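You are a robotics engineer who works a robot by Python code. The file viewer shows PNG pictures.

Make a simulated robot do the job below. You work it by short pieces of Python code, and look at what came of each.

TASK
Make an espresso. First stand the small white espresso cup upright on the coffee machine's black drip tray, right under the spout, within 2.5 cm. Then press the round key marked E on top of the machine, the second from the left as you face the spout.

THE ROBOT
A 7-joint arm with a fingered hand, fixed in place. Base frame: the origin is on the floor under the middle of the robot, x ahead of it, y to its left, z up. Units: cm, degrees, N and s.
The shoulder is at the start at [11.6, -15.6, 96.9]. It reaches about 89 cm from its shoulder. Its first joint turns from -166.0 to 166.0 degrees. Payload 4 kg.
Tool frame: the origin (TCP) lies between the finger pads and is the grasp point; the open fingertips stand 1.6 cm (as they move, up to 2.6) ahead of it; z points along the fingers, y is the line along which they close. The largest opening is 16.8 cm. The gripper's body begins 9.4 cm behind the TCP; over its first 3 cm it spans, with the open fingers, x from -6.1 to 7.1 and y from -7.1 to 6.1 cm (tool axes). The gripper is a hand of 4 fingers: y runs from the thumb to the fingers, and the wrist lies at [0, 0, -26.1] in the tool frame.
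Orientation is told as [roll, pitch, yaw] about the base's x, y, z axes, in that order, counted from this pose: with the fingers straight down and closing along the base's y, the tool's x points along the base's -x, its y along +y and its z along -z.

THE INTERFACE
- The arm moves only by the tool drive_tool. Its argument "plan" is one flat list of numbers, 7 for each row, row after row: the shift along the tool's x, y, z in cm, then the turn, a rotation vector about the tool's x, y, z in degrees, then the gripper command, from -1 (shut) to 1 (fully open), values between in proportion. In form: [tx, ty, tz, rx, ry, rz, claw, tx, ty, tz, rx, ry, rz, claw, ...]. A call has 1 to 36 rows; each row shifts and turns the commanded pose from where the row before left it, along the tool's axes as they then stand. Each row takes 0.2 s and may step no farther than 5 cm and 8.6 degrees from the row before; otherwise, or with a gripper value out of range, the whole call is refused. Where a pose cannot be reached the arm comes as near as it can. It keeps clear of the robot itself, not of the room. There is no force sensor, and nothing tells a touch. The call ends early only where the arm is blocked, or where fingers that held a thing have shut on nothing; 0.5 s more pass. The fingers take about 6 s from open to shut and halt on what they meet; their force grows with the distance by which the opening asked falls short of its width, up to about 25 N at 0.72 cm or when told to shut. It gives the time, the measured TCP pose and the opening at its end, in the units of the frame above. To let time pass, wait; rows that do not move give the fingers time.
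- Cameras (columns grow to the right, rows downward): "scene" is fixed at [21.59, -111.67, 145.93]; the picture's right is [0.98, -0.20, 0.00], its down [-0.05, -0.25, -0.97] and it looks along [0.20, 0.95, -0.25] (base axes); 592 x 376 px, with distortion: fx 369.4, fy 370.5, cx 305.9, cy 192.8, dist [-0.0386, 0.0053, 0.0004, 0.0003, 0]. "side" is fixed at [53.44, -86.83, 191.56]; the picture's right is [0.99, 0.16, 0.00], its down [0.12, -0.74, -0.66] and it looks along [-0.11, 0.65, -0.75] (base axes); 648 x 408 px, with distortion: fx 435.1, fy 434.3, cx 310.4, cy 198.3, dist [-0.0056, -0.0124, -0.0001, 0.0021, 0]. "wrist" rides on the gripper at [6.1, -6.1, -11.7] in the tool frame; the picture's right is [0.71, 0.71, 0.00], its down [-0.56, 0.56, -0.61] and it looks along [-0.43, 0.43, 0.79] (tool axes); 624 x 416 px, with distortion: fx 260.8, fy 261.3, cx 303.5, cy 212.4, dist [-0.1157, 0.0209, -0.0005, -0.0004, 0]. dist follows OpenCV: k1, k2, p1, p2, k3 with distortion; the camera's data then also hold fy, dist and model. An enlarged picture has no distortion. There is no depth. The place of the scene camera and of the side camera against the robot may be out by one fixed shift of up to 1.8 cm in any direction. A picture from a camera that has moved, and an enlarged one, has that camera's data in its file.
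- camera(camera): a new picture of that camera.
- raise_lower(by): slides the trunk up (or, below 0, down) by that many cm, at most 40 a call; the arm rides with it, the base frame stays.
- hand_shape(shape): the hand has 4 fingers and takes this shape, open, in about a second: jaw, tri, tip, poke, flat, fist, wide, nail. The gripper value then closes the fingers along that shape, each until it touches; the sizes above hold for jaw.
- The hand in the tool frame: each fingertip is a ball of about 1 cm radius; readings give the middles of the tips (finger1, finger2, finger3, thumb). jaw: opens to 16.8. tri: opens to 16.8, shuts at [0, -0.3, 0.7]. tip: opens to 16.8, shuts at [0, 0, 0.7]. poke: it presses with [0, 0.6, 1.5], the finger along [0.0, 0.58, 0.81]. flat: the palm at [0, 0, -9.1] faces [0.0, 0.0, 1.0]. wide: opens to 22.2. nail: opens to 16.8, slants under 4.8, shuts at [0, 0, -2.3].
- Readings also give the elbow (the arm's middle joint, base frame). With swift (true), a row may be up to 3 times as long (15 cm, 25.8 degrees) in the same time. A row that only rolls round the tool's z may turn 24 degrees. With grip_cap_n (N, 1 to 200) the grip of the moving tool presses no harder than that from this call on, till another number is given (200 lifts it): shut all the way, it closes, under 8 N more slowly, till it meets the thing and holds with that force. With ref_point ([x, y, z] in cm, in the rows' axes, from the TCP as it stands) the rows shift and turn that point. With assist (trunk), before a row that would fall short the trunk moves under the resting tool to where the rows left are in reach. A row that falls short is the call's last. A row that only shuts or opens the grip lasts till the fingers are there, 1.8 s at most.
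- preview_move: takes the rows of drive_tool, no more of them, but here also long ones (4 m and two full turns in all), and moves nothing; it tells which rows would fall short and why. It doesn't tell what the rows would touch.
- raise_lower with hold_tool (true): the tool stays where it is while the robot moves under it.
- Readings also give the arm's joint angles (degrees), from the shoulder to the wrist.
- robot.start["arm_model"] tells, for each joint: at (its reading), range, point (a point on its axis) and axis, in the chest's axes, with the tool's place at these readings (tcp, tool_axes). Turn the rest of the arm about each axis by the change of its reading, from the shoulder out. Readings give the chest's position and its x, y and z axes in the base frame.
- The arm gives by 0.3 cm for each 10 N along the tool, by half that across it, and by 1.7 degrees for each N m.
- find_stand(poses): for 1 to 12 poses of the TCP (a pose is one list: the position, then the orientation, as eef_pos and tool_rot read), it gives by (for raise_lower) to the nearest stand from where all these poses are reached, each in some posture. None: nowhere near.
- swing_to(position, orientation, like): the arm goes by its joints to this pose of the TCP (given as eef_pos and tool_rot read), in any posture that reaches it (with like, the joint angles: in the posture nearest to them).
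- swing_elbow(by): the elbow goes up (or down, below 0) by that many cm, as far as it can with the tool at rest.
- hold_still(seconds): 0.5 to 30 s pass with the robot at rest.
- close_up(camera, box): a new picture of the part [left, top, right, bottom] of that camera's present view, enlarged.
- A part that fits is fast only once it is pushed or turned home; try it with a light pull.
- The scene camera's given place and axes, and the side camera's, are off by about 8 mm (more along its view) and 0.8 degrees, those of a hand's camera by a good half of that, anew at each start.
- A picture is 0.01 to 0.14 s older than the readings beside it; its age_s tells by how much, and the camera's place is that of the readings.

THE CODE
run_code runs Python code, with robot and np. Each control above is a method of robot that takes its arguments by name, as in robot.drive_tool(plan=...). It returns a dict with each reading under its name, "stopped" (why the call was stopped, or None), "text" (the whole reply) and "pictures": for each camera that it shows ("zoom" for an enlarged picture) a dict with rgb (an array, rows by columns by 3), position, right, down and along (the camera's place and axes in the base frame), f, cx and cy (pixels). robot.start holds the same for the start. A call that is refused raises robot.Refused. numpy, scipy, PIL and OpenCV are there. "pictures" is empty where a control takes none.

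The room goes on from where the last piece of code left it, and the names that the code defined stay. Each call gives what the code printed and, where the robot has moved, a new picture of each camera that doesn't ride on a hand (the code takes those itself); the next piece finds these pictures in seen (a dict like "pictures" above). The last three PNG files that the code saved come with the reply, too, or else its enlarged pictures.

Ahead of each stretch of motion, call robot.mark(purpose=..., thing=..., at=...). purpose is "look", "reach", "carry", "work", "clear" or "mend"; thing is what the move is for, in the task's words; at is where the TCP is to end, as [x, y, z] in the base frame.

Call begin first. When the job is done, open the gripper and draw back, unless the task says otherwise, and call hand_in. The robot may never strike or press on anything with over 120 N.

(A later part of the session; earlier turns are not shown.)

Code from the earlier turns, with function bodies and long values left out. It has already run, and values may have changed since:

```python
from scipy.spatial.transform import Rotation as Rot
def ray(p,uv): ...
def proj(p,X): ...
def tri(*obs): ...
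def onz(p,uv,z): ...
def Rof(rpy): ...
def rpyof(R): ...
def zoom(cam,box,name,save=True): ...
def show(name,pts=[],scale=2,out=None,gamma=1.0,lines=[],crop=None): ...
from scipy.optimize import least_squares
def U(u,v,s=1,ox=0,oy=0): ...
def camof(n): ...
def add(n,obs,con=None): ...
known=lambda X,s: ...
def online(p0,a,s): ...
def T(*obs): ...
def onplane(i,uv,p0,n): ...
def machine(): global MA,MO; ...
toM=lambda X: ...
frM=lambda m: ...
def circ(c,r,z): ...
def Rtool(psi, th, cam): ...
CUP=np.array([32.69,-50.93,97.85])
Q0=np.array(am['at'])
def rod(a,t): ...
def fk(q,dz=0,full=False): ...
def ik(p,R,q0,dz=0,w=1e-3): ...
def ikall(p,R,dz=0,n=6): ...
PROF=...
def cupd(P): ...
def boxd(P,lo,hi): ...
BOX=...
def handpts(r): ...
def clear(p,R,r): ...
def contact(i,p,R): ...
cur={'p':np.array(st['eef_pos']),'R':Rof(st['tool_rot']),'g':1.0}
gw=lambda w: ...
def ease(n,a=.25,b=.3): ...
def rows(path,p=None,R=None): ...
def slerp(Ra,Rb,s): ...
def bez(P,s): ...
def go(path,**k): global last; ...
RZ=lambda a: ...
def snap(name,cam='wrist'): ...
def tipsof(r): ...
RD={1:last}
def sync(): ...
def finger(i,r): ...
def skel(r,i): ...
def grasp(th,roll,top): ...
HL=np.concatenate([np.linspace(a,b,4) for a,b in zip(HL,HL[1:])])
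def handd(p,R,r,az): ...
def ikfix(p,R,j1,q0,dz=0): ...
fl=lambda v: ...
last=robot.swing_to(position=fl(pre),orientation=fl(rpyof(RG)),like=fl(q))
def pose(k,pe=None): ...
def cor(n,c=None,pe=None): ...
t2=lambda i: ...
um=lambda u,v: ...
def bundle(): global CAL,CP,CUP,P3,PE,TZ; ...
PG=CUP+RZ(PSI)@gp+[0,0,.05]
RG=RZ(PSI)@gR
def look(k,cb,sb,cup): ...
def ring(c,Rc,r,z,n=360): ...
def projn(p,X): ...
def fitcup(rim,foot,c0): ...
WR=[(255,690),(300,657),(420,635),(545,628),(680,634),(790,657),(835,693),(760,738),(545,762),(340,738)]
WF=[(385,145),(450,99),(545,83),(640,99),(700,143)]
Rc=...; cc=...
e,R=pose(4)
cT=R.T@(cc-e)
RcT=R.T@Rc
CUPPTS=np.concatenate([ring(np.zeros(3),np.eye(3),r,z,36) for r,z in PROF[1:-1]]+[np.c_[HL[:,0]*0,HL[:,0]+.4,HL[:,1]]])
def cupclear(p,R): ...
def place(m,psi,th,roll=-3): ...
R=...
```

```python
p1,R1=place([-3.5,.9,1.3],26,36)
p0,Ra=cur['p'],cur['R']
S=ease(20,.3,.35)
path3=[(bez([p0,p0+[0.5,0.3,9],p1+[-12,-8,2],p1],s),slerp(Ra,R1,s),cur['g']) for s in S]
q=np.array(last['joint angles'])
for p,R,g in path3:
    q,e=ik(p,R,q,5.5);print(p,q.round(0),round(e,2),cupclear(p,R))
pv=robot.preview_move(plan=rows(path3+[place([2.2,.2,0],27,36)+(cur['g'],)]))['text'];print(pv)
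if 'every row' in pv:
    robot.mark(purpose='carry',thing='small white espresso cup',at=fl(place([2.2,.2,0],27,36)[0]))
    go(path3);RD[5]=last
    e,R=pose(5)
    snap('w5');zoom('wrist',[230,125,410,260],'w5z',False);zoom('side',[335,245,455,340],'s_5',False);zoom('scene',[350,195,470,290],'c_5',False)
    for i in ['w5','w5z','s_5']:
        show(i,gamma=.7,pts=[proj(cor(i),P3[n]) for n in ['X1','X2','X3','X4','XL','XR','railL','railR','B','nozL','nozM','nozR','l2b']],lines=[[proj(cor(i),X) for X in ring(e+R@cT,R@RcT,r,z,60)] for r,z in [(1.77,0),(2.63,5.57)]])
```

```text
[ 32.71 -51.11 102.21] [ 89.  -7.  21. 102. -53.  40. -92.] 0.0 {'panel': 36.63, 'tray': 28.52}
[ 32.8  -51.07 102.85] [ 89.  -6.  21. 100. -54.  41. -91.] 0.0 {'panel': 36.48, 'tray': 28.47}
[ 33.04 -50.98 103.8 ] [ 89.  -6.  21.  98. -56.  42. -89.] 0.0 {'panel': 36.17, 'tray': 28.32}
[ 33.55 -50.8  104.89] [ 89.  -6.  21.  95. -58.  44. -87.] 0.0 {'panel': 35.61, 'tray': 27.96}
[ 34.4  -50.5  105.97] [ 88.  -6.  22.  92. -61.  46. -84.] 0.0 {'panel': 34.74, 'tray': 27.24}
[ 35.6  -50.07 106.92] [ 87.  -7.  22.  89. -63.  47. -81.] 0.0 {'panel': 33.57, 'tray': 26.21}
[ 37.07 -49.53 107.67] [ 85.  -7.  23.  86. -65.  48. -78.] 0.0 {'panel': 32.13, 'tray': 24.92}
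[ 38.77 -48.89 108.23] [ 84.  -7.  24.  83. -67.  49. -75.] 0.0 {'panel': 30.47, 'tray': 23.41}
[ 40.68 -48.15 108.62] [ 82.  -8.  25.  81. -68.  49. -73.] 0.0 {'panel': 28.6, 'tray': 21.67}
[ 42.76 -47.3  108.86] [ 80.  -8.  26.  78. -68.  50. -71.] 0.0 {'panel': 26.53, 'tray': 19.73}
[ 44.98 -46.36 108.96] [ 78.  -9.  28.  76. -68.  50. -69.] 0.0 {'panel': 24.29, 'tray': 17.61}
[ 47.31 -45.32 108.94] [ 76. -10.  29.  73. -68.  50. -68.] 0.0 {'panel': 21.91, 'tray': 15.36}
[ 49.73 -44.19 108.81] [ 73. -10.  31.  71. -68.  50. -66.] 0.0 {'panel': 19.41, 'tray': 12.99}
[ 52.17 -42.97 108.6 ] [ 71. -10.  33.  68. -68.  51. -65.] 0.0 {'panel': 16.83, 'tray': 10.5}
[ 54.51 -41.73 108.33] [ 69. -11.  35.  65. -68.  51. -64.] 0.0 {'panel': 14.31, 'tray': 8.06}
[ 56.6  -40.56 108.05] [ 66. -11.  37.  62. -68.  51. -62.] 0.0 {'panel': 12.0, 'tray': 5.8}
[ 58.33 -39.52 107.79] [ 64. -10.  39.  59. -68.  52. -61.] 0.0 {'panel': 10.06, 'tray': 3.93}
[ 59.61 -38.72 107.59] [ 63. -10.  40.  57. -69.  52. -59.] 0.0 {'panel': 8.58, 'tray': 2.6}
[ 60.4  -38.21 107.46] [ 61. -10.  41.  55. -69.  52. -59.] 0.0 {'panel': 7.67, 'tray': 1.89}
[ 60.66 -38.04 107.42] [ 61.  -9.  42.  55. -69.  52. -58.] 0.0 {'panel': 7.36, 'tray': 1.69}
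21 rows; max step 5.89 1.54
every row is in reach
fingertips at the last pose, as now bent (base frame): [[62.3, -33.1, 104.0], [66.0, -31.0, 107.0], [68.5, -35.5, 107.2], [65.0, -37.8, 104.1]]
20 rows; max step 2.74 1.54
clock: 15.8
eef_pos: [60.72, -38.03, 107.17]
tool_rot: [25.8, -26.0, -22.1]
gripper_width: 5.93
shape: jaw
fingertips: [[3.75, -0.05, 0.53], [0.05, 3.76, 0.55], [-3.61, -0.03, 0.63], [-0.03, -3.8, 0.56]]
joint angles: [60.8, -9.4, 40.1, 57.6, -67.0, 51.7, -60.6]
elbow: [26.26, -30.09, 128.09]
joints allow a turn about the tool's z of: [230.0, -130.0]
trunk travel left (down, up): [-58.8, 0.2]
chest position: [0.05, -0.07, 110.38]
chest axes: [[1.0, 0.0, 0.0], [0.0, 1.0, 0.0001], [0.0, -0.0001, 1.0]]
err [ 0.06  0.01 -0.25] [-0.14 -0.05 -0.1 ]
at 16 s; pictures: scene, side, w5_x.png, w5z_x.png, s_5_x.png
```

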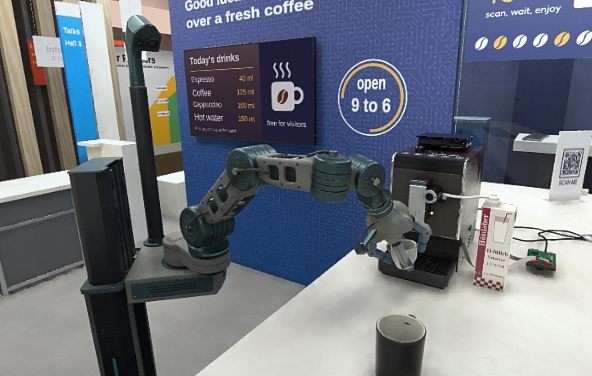

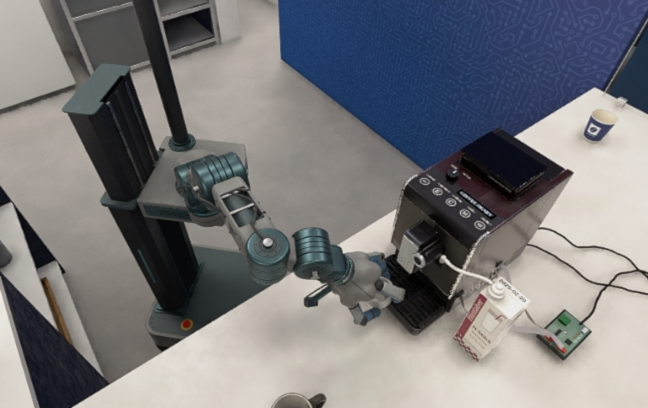

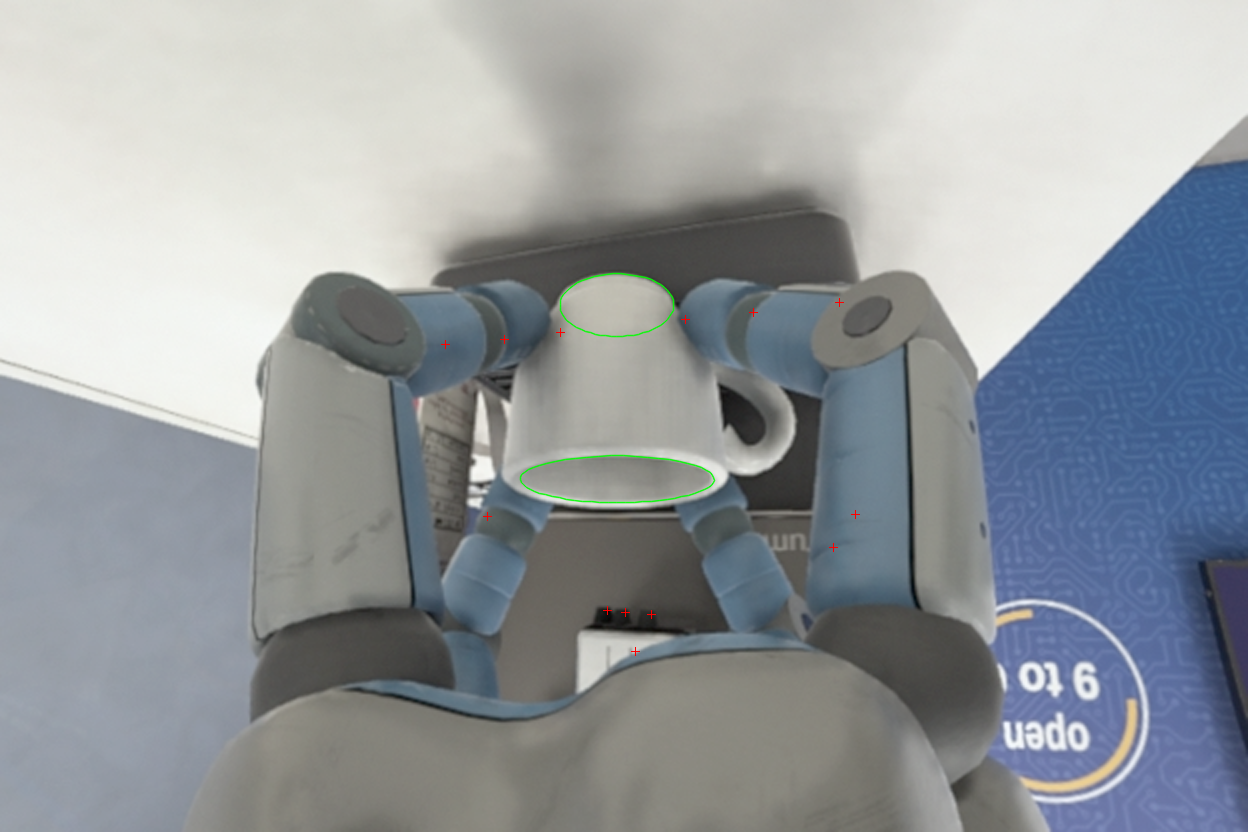

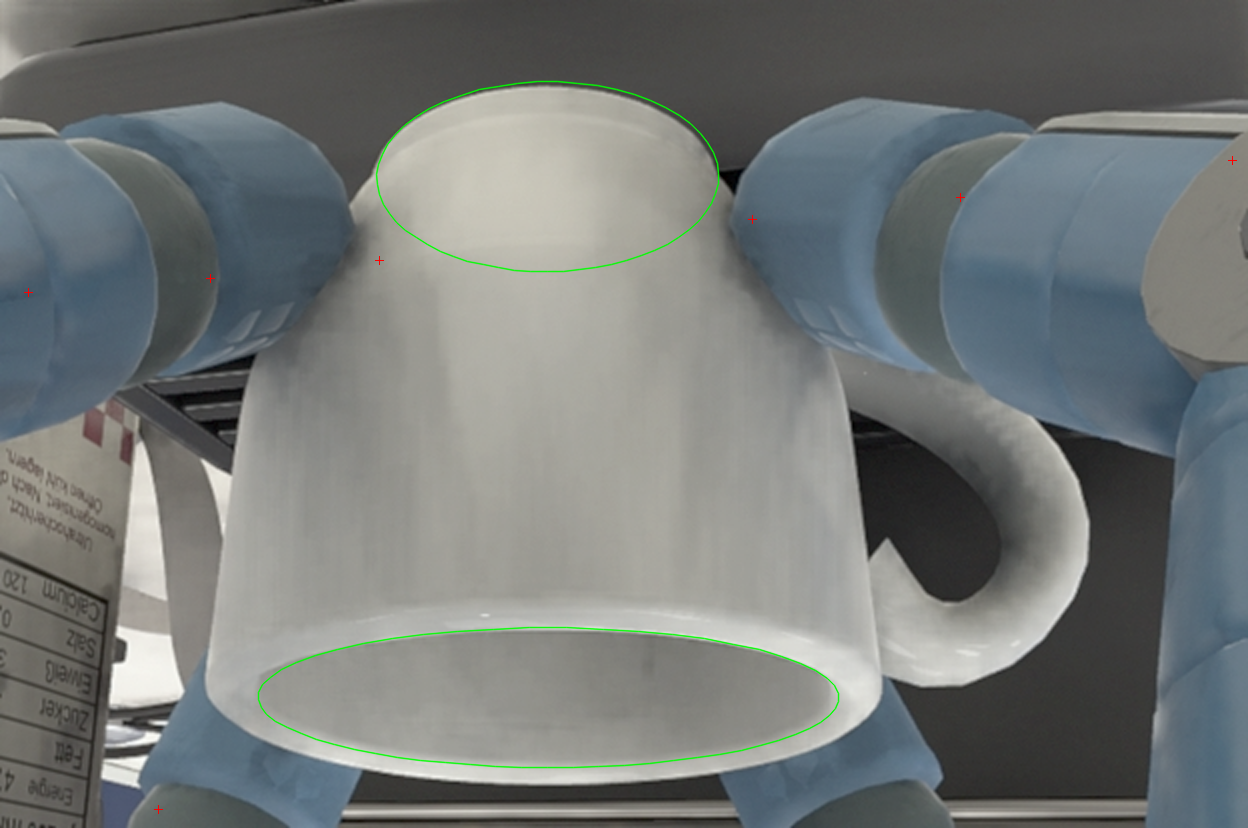

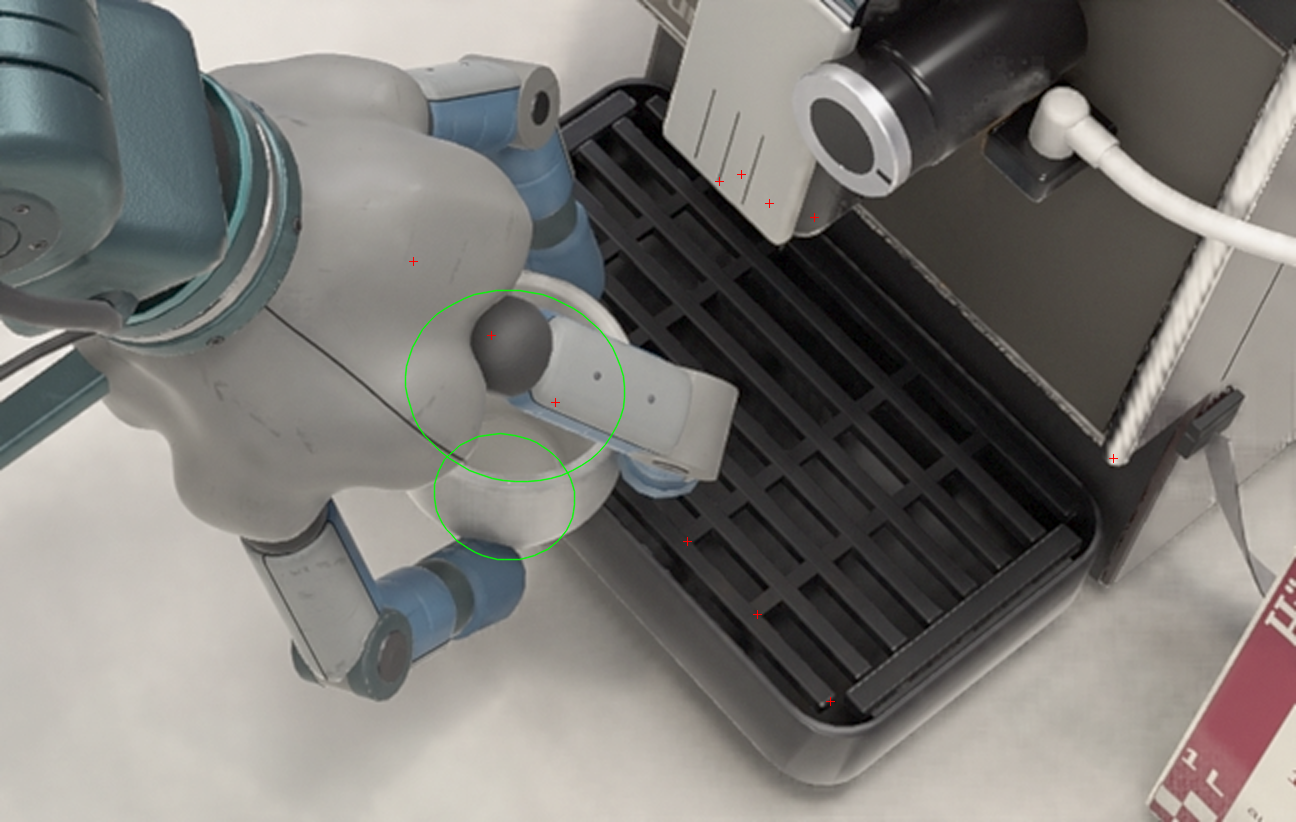

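```python
cur['p']=np.array(last['eef_pos'])+[-.02,0,.05]
p0,Ra=cur['p'],cur['R'];p1,R1=place([2.2,.2,0],27,36)
S=ease(12,.25,.55)
path4=[(bez([p0,place([0,.5,1.05],27,36)[0],place([2.15,.2,.95],27,36)[0],p1],s),slerp(Ra,R1,s),cur['g']) for s in S]
for p,R,g in path4:
    a=clear(p,R,3.65);print(toM(p+R@cT),{k:a[k] for k in ['spout','noz','dial','panel','tray']},cupclear(p,R))
pv=robot.preview_move(plan=rows(path4))['text'];print(pv)
def look2(k,cup=None):
    RD[k]=last;e,R=pose(k)
    c_,R_=(e+R@cT,R@RcT) if cup is None else cup
    snap('w%d'%k);zoom('side',[345,235,465,335],'s_%d'%k,False);zoom('scene',[360,185,470,290],'c_%d'%k,False)
    for i in ['w%d'%k,'c_%d'%k,'s_%d'%k]:
        show(i,gamma=.7,pts=[proj(cor(i),P3[n]) for n in ['X1','X2','X3','X4','nozL','nozM','nozR']],lines=[[proj(cor(i),X) for X in ring(c_,R_,r,z,60)] for r,z in [(1.77,0),(2.63,5.57)]])
if 'every row' in pv:
    go(path4);look2(6)
```

```text
[-3.16  0.84  1.22] {'spout': 2.09, 'noz': 3.31, 'dial': 5.29, 'panel': 5.78, 'tray': 3.14} {'panel': 7.01, 'tray': 1.38}
[-2.34  0.75  1.21] {'spout': 1.63, 'noz': 2.79, 'dial': 4.75, 'panel': 4.98, 'tray': 2.56} {'panel': 6.2, 'tray': 1.23}
[-1.33  0.64  1.18] {'spout': 1.31, 'noz': 2.3, 'dial': 4.08, 'panel': 3.97, 'tray': 1.97} {'panel': 5.18, 'tray': 1.12}
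[-0.4   0.52  1.13] {'spout': 1.23, 'noz': 2.07, 'dial': 3.49, 'panel': 3.06, 'tray': 1.65} {'panel': 4.25, 'tray': 1.02}
[0.41 0.43 1.05] {'spout': 1.12, 'noz': 1.66, 'dial': 3.01, 'panel': 2.27, 'tray': 1.55} {'panel': 3.45, 'tray': 0.92}
[1.07 0.34 0.94] {'spout': 1.02, 'noz': 1.44, 'dial': 2.64, 'panel': 1.63, 'tray': 1.44} {'panel': 2.79, 'tray': 0.81}
[1.57 0.28 0.79] {'spout': 0.79, 'noz': 1.41, 'dial': 2.22, 'panel': 1.15, 'tray': 1.29} {'panel': 2.29, 'tray': 0.66}
[1.91 0.24 0.61] {'spout': 0.63, 'noz': 1.33, 'dial': 1.98, 'panel': 0.84, 'tray': 1.11} {'panel': 1.97, 'tray': 0.49}
[2.09 0.21 0.43] {'spout': 0.54, 'noz': 1.23, 'dial': 1.89, 'panel': 0.68, 'tray': 0.93} {'panel': 1.82, 'tray': 0.31}
[2.17 0.2  0.28] {'spout': 0.5, 'noz': 1.19, 'dial': 1.9, 'panel': 0.63, 'tray': 0.78} {'panel': 1.79, 'tray': 0.15}
[2.2  0.2  0.17] {'spout': 0.48, 'noz': 1.18, 'dial': 1.94, 'panel': 0.62, 'tray': 0.67} {'panel': 1.81, 'tray': 0.04}
[2.2  0.2  0.13] {'spout': 0.48, 'noz': 1.18, 'dial': 1.96, 'panel': 0.62, 'tray': 0.63} {'panel': 1.82, 'tray': 0.0}
12 rows; max step 1.02 0.12
every row is in reach
fingertips at the last pose, as now bent (base frame): [[62.3, -33.1, 104.2], [66.0, -31.0, 107.3], [68.6, -35.5, 107.5], [64.9, -37.8, 104.4]]
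12 rows; max step 1.02 0.12
clock: 18.8
eef_pos: [65.21, -34.39, 106.24]
tool_rot: [25.6, -25.8, -21.3]
gripper_width: 5.99
shape: jaw
fingertips: [[3.75, -0.05, 0.53], [0.05, 3.76, 0.55], [-3.61, -0.03, 0.63], [-0.03, -3.8, 0.56]]
joint angles: [56.7, -11.5, 41.5, 57.3, -61.3, 50.7, -61.3]
elbow: [29.11, -28.15, 127.81]
joints allow a turn about the tool's z of: [230.0, -140.0]
trunk travel left (down, up): [-58.8, 0.2]
chest position: [0.05, -0.07, 110.38]
chest axes: [[1.0, 0.0, -0.0001], [0.0, 1.0, 0.0001], [0.0001, -0.0001, 1.0]]
err [0.03 0.1  0.12] [-0.24  0.2  -0.38]
at 19 s; pictures: scene, side, w6_x.png, c_6_x.png, s_6_x.png
```

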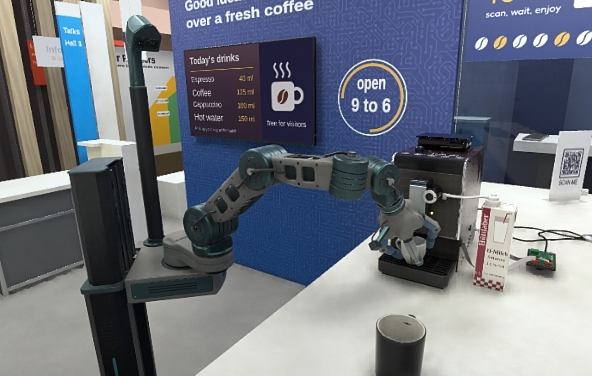

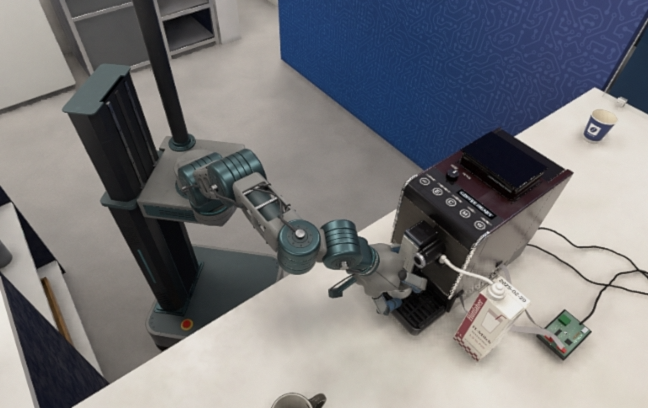

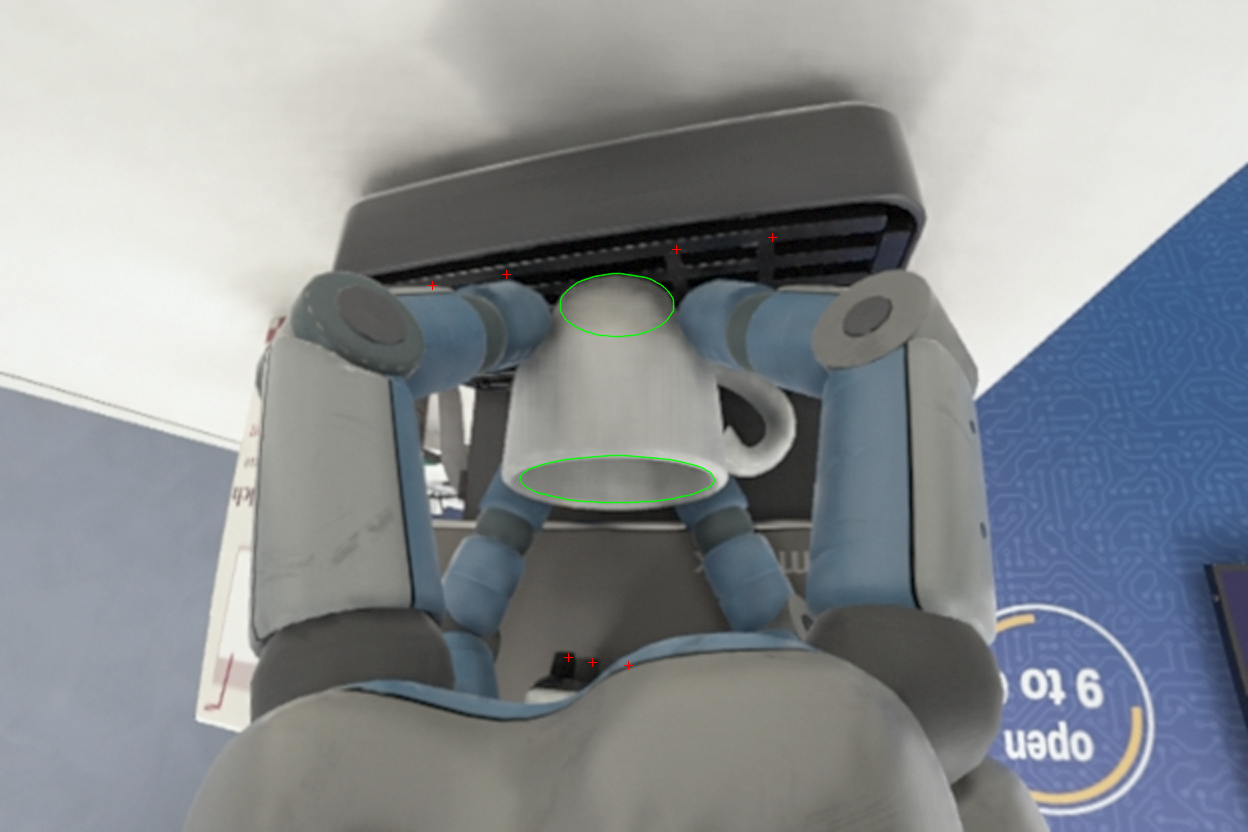

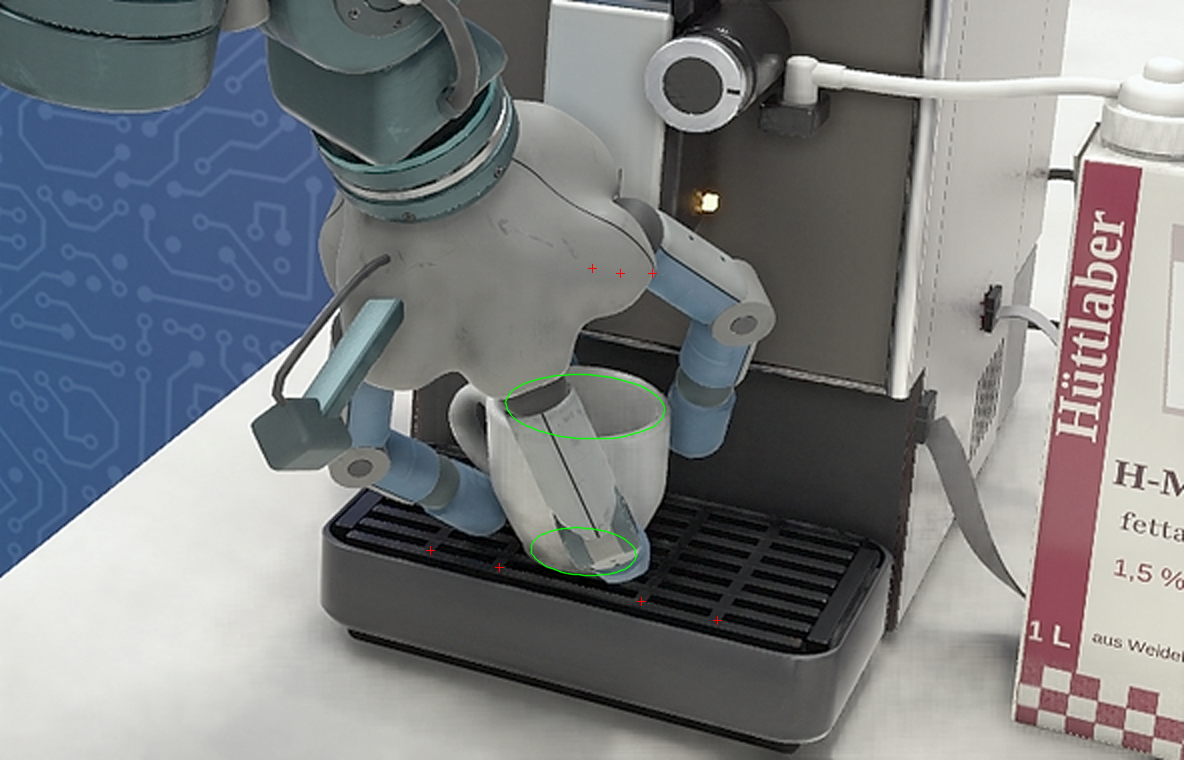

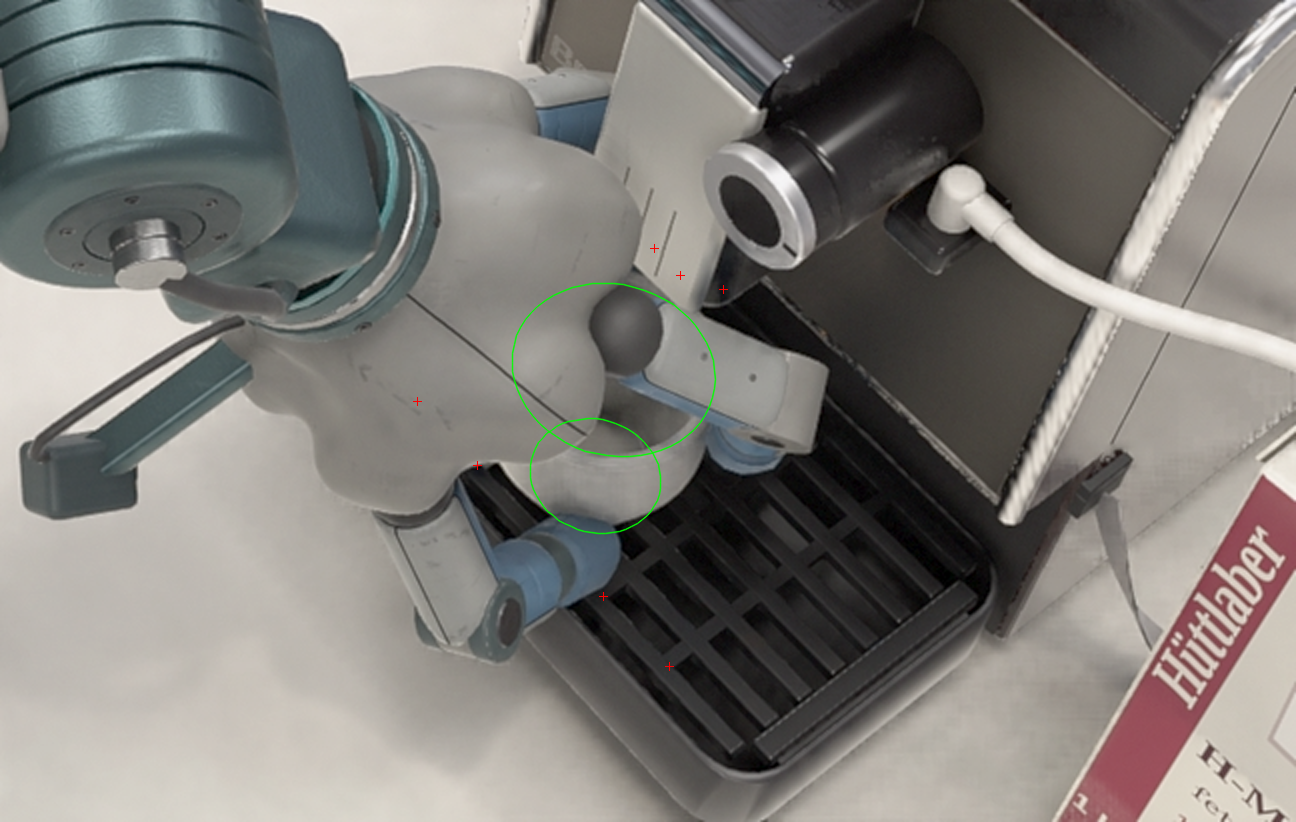

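```python
from scipy.optimize import minimize
e6,R6=pose(6);e6=e6+MA@[-.05,.1,0]
CF=e6+R6@cT;print(toM(CF));CF[2]=MO[2]
HAZ=90+27-2.5
def allclear(p,R,r):
    P,rad=handpts(r);W=p+P@R.T;Wm=toM(W)
    d={k:(boxd(Wm,*BOX[k])-rad).min() for k in ['spout','noz','dial','panel','tray']}
    d['cup']=(cupd(W-CF)[0]-rad).min();d['handle']=handd(p-CF,R,r,HAZ);return d
def P_(v): return e6+MA@v[:3],Rot.from_rotvec(MA@v[3:6]*5,degrees=True).as_matrix()@R6
for r in [4.5,4.8,5.1]:
  for wr in [.03,10]:
    f=lambda v:np.log(np.exp(-np.array(list(allclear(*P_(v),r).values()))*12).sum())/12+wr*(v[3:]**2).sum()+.02*(v[:3]**2).sum()
    s=minimize(f,np.zeros(6),method='L-BFGS-B',bounds=[(-.8,.8),(-.8,.8),(-.3,.6)]+[(-1,1)]*2+[(-.4,.4)],options={'eps':1e-2})
    print(r,s.x[:3],s.x[3:]*5,{k:round(float(x),2) for k,x in allclear(*P_(s.x),r).items()},ik(*P_(s.x),np.array(last['joint angles']),5.5))
```

```text
[2.22 0.35 0.25]
4.5 [-0.18 -0.02 -0.06] [-0.06 -0.14  0.23] {'spout': 0.56, 'noz': 1.29, 'dial': 2.02, 'panel': 0.17, 'tray': 0.31, 'cup': 0.11, 'handle': 0.88} (array([ 56.96, -11.64,  41.42,  57.67, -61.14,  50.49, -61.89]), np.float64(1.3874447343336978e-05))
4.5 [-0.17 -0.02 -0.06] [-0.02 -0.02 -0.01] {'spout': 0.55, 'noz': 1.29, 'dial': 1.98, 'panel': 0.14, 'tray': 0.32, 'cup': 0.12, 'handle': 0.91} (array([ 57.  , -11.84,  41.15,  58.05, -60.63,  50.51, -62.03]), np.float64(2.6642366028647614e-05))
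4.8 [-0.44  0.05  0.05] [ 0.23 -0.07  1.29] {'spout': 0.71, 'noz': 1.45, 'dial': 2.15, 'panel': 0.24, 'tray': 0.31, 'cup': 0.21, 'handle': 0.78} (array([ 55.84,  -9.4 ,  43.59,  53.52, -65.6 ,  51.85, -58.94]), np.float64(0.00018187515879131938))
4.8 [-0.48  0.07  0.01] [ 0.01  0.   -0.02] {'spout': 0.73, 'noz': 1.47, 'dial': 2.23, 'panel': 0.23, 'tray': 0.26, 'cup': 0.18, 'handle': 0.8} (array([ 57.26, -11.77,  40.95,  58.24, -60.94,  50.6 , -62.01]), np.float64(2.714007783380589e-05))
5.1 [-0.8   0.18  0.4 ] [ 0.49 -0.86  2.  ] {'spout': 0.96, 'noz': 1.72, 'dial': 2.47, 'panel': 0.32, 'tray': 0.53, 'cup': 0.32, 'handle': 0.71} (array([ 54.53,  -6.36,  45.98,  48.82, -71.46,  52.33, -54.67]), np.float64(0.0006573425721495862))
5.1 [-0.8   0.19  0.25] [-0.02 -0.01  0.  ] {'spout': 0.88, 'noz': 1.65, 'dial': 2.42, 'panel': 0.26, 'tray': 0.37, 'cup': 0.28, 'handle': 0.75} (array([ 57.48, -11.6 ,  40.67,  58.24, -61.58,  50.76, -61.71]), np.float64(1.966730560019496e-05))
at 19 s; pictures: none, as the robot has not moved
```

```python
p0,Ra=cur['p'].copy(),cur['R'].copy()
REL=[([0,0,-.15],5.7),([0,0,-.17],6.2),([0,0,-.15],6.7),([-.18,0,-.08],7.2),([-.45,.06,0],7.7),([-.7,.15,.17],8.2),([-.8,.19,.25],8.2)]
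path5=[(p0+MA@np.array(m),Ra,gw(w)) for m,w in REL]
robot.mark(purpose='clear',thing='small white espresso cup',at=fl(path5[-1][0]))
go(path5);look2(7,(CF,np.eye(3)))
```

```text
7 rows; max step 0.32 0.0
clock: 20.8
eef_pos: [64.6, -34.94, 106.57]
tool_rot: [25.8, -25.9, -20.9]
gripper_width: 8.13
shape: jaw
fingertips: [[4.95, 0.04, 0.72], [0.06, 5.0, 0.74], [-4.93, 0.03, 0.72], [0.07, -4.99, 0.7]]
joint angles: [56.9, -10.4, 41.9, 56.0, -63.6, 51.2, -60.5]
elbow: [29.04, -28.69, 127.8]
joints allow a turn about the tool's z of: [230.0, -130.0]
trunk travel left (down, up): [-58.8, 0.2]
chest position: [0.06, -0.08, 110.38]
chest axes: [[1.0, 0.0, -0.0002], [0.0, 1.0, 0.0001], [0.0002, -0.0001, 1.0]]
err [ 0.12 -0.01  0.2 ] [-0.11  0.04  0.1 ]
at 21 s; pictures: scene, side, w7_x.png, c_7_x.png, s_7_x.png
```

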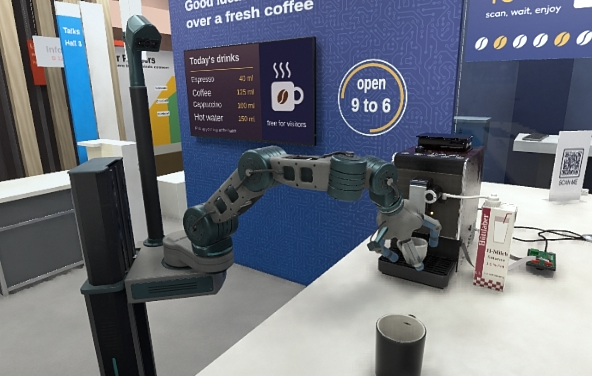

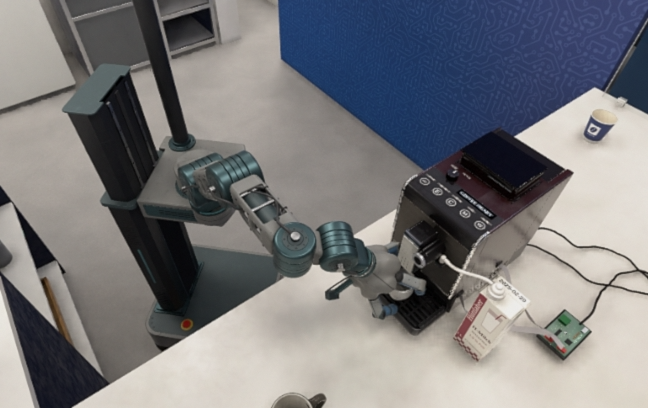

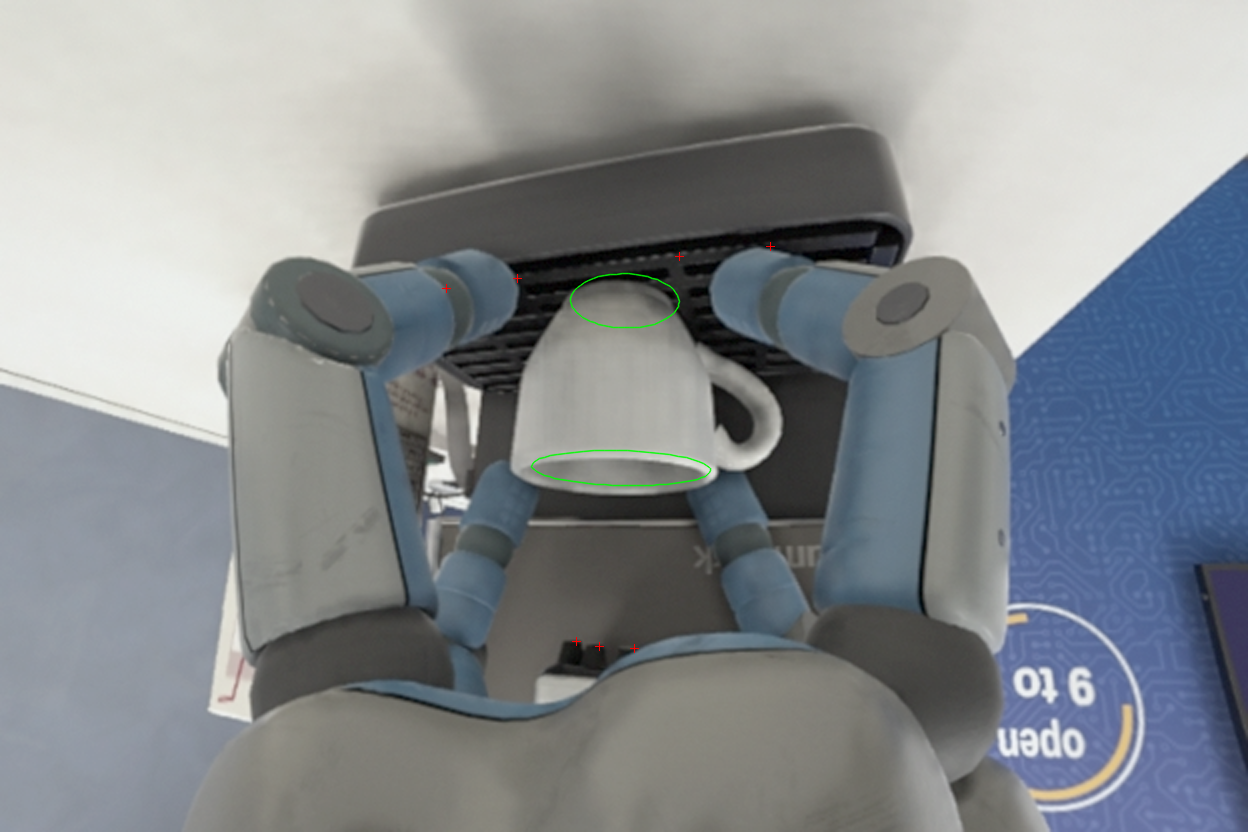

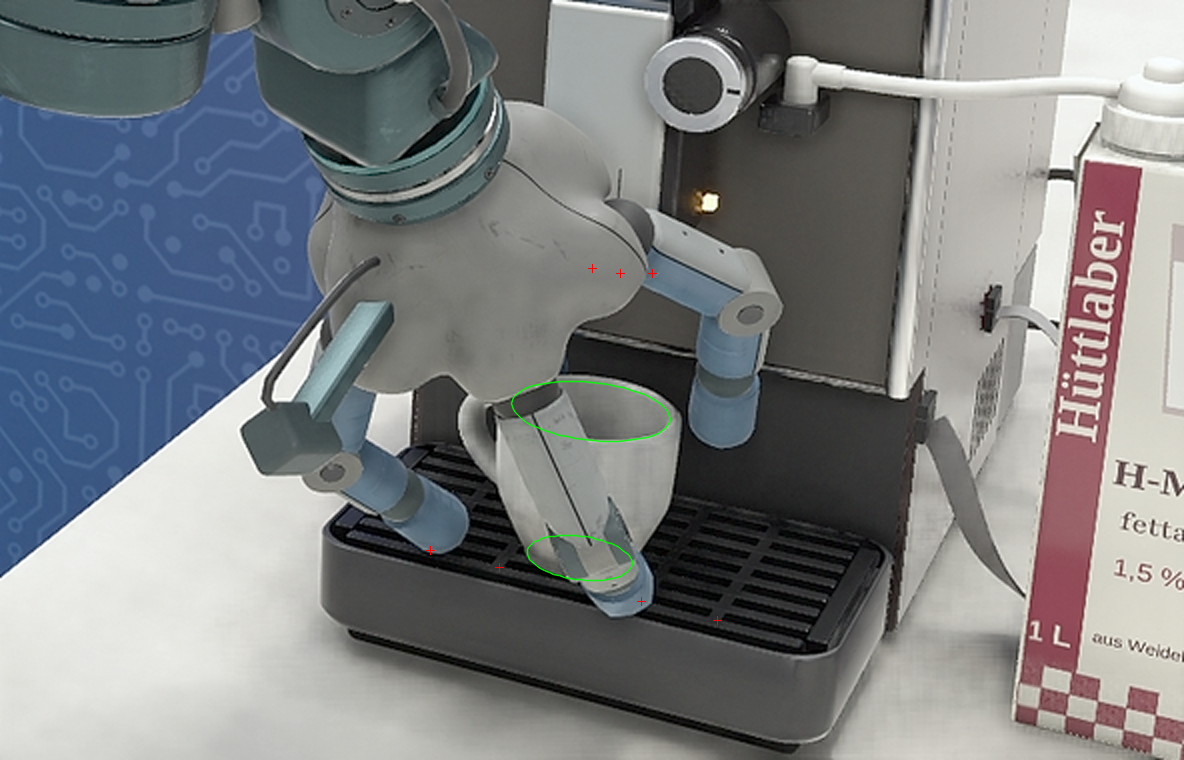

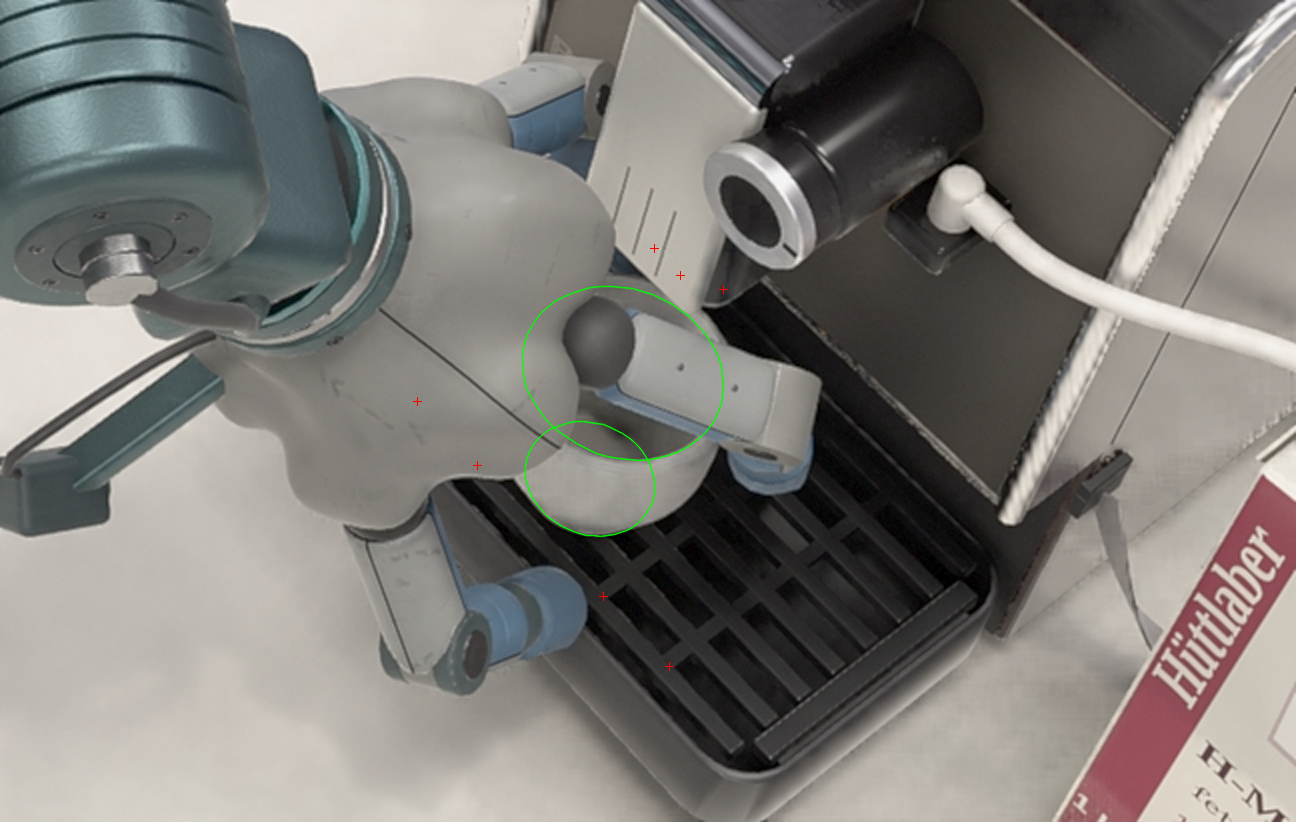

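```python
CF=frM([2.35,.3,0])
e7=pose(7)[0]+MA@[-.05,.1,-.05];off=e7-cur['p'];print(off)
p0,Ra=cur['p'].copy(),cur['R'].copy()
R1=Rtool(16,42,177)
S=ease(13,.5,.3)
ctrl=[p0,p0+MA@[-2.8,.9,2.2],p0+MA@[-6.5,2.3,4.5],p0+MA@[-8.5,3,9]]
path6=[(bez(ctrl,s),slerp(Ra,R1,s**1.5),gw(min(10.2,8.2+.45*(k+1)))) for k,s in enumerate(S)]
q=np.array(last['joint angles'])
for p,R,g in path6:
    q,e=ik(p,R,q,5.5);print(q.round(0),round(e,2),{k:round(float(x),2) for k,x in allclear(p+off,R,4.2*(g+1)+.85).items()})
print({k:round(float(x),2) for k,x in allclear(p+off,R,9.4).items()})
print(robot.preview_move(plan=rows(path6))['text'])
E=P3['E']
for th in [30,35,40,45,50,55,60]:
    o=[]
    for psi in [-20,-10,0,10,20,30]:
        R=Rtool(psi,th,45);q,e=ik(E+[0,0,3]-.7*R[:,2],R,np.array([50,-25,30,50,-30,60,0.]),5.5);o.append(round(float(e),1))
    print(th,o)
```

```text
[0.01 0.02 0.15]
[ 57. -11.  42.  56. -63.  51. -61.] 0.0 {'spout': 1.08, 'noz': 1.85, 'dial': 2.53, 'panel': 0.33, 'tray': 0.45, 'cup': 0.14, 'handle': 0.62}
[ 57. -10.  41.  57. -64.  51. -60.] 0.0 {'spout': 1.25, 'noz': 1.88, 'dial': 2.56, 'panel': 0.38, 'tray': 0.6, 'cup': 0.31, 'handle': 0.63}
[ 58. -10.  41.  57. -65.  51. -60.] 0.0 {'spout': 1.53, 'noz': 1.96, 'dial': 2.52, 'panel': 0.68, 'tray': 0.92, 'cup': 0.54, 'handle': 0.72}
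[ 59. -10.  39.  58. -65.  51. -60.] 0.0 {'spout': 1.6, 'noz': 1.96, 'dial': 2.45, 'panel': 1.22, 'tray': 1.54, 'cup': 1.0, 'handle': 1.09}
[ 60. -10.  38.  60. -65.  50. -60.] 0.0 {'spout': 1.65, 'noz': 2.04, 'dial': 2.4, 'panel': 2.01, 'tray': 2.47, 'cup': 1.62, 'handle': 1.77}
[ 61. -11.  36.  62. -65.  50. -60.] 0.0 {'spout': 1.8, 'noz': 2.23, 'dial': 2.72, 'panel': 2.95, 'tray': 3.59, 'cup': 2.41, 'handle': 2.75}
[ 62. -11.  34.  64. -66.  49. -59.] 0.0 {'spout': 1.82, 'noz': 2.73, 'dial': 3.34, 'panel': 3.91, 'tray': 4.78, 'cup': 3.38, 'handle': 3.95}
[ 63. -11.  32.  65. -66.  49. -59.] 0.0 {'spout': 1.75, 'noz': 3.14, 'dial': 4.08, 'panel': 4.84, 'tray': 6.01, 'cup': 4.48, 'handle': 5.26}
[ 64. -10.  30.  66. -67.  48. -58.] 0.0 {'spout': 2.19, 'noz': 3.74, 'dial': 4.55, 'panel': 5.72, 'tray': 7.28, 'cup': 5.71, 'handle': 6.67}
[ 65. -10.  28.  67. -68.  48. -56.] 0.0 {'spout': 2.76, 'noz': 4.56, 'dial': 4.85, 'panel': 6.53, 'tray': 8.57, 'cup': 7.04, 'handle': 8.12}
[ 66. -10.  27.  67. -69.  47. -54.] 0.0 {'spout': 3.25, 'noz': 5.43, 'dial': 5.14, 'panel': 7.15, 'tray': 9.71, 'cup': 8.27, 'handle': 9.42}
[ 66. -10.  26.  67. -69.  47. -53.] 0.0 {'spout': 3.56, 'noz': 6.08, 'dial': 5.46, 'panel': 7.53, 'tray': 10.5, 'cup': 9.14, 'handle': 10.32}
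[ 66.  -9.  26.  67. -70.  47. -52.] 0.0 {'spout': 3.66, 'noz': 6.32, 'dial': 5.59, 'panel': 7.66, 'tray': 10.78, 'cup': 9.45, 'handle': 10.65}
{'spout': 3.68, 'noz': 7.18, 'dial': 5.04, 'panel': 4.91, 'tray': 9.96, 'cup': 10.9, 'handle': 11.35}
13 rows; max step 1.46 1.76
every row is in reach
fingertips at the last pose, as now bent (base frame): [[53.2, -36.3, 112.6], [58.1, -34.4, 117.3], [60.4, -41.2, 117.6], [55.4, -43.0, 112.8]]
30 [2.7, 4.2, 6.2, 5.2, 6.6, 8.1]
35 [1.0, 2.8, 5.1, 4.4, 6.0, 7.7]
40 [0.0, 1.5, 3.6, 3.8, 5.5, 7.5]
45 [0.0, 0.2, 2.0, 3.5, 5.2, 7.5]
50 [0.0, 0.0, 0.3, 6.7, 5.0, 7.7]
55 [1.4, 0.6, 0.0, 6.3, 7.2, 8.3]
60 [0.0, 2.7, 0.0, 0.0, 6.0, 7.2]
at 21 s; pictures: scene, side
```

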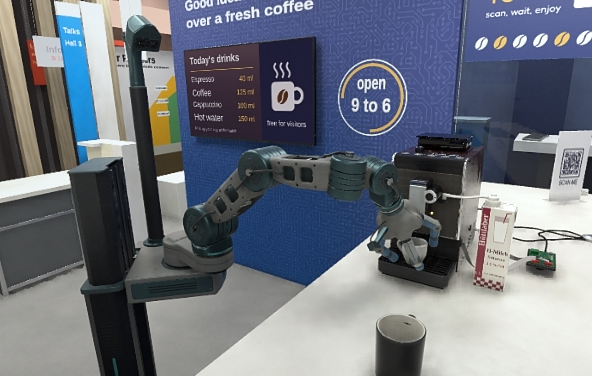

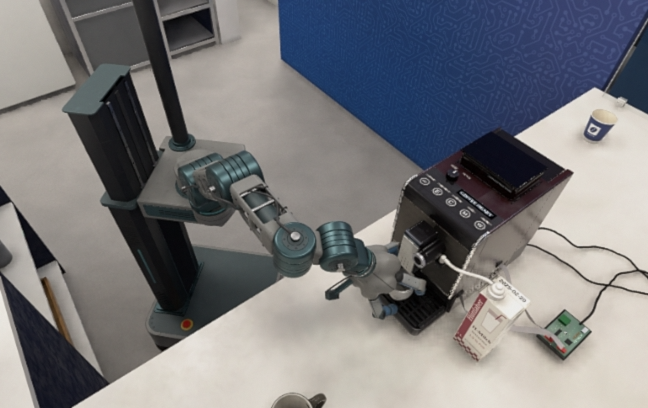

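```python
robot.mark(purpose='clear',thing='small white espresso cup',at=fl(path6[-1][0]))
go(path6)
if np.linalg.norm(np.array(last['eef_pos'])-cur['p'])<1:
    robot.mark(purpose='reach',thing='round key marked E',at=fl(E+[0,0,4]))
    last=robot.hand_shape(shape='poke');print(last['text'])
RD[8]=last
snap('w8');zoom('side',[290,235,440,345],'s_8',False);zoom('scene',[330,165,470,285],'c_8',False)
for i in ['w8','c_8','s_8']:
    show(i,gamma=.7,pts=[proj(cor(i),t) for t in tipsof(last)],lines=[[proj(cor(i),X) for X in ring(CF,np.eye(3),r,z,60)] for r,z in [(1.77,0),(2.63,5.57)]])
```

```text
13 rows; max step 1.46 1.76
clock: 23.8
eef_pos: [56.3, -38.9, 115.57]
tool_rot: [31.3, -29.6, -34.4]
gripper_width: 10.08
shape: jaw
fingertips: [[6.0, -0.01, 0.71], [-0.04, 6.05, 0.7], [-5.99, 0.07, 0.69], [0.01, -5.98, 0.71]]
joint angles: [68.3, -12.1, 26.5, 65.6, -70.2, 47.4, -50.7]
elbow: [20.37, -27.77, 132.34]
joints allow a turn about the tool's z of: [220.0, -140.0]
trunk travel left (down, up): [-58.8, 0.2]
chest position: [0.01, -0.03, 110.45]
chest axes: [[1.0, 0.0, 0.0001], [0.0, 1.0, 0.0001], [-0.0001, -0.0001, 1.0]]
err [-0.06 -0.07  0.2 ] [0.29 0.07 0.18]
clock: 25.4
eef_pos: [56.32, -38.91, 115.54]
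tool_rot: [31.3, -29.6, -34.4]
gripper_width: 0.0
shape: poke
fingertips: [[2.01, -0.08, -2.3], [-0.04, 2.12, -2.28], [-2.01, -0.02, -2.34], [0.09, 0.4, 0.5]]
joint angles: [68.3, -12.1, 26.5, 65.5, -70.3, 47.3, -50.6]
elbow: [20.24, -27.5, 131.84]
trunk travel left (down, up): [-58.8, 0.2]
chest position: [0.02, -0.03, 110.45]
chest axes: [[1.0, 0.0, 0.0], [0.0, 1.0, 0.0001], [0.0, -0.0001, 1.0]]
at 25 s; pictures: scene, side, w8_x.png, c_8_x.png, s_8_x.png
```

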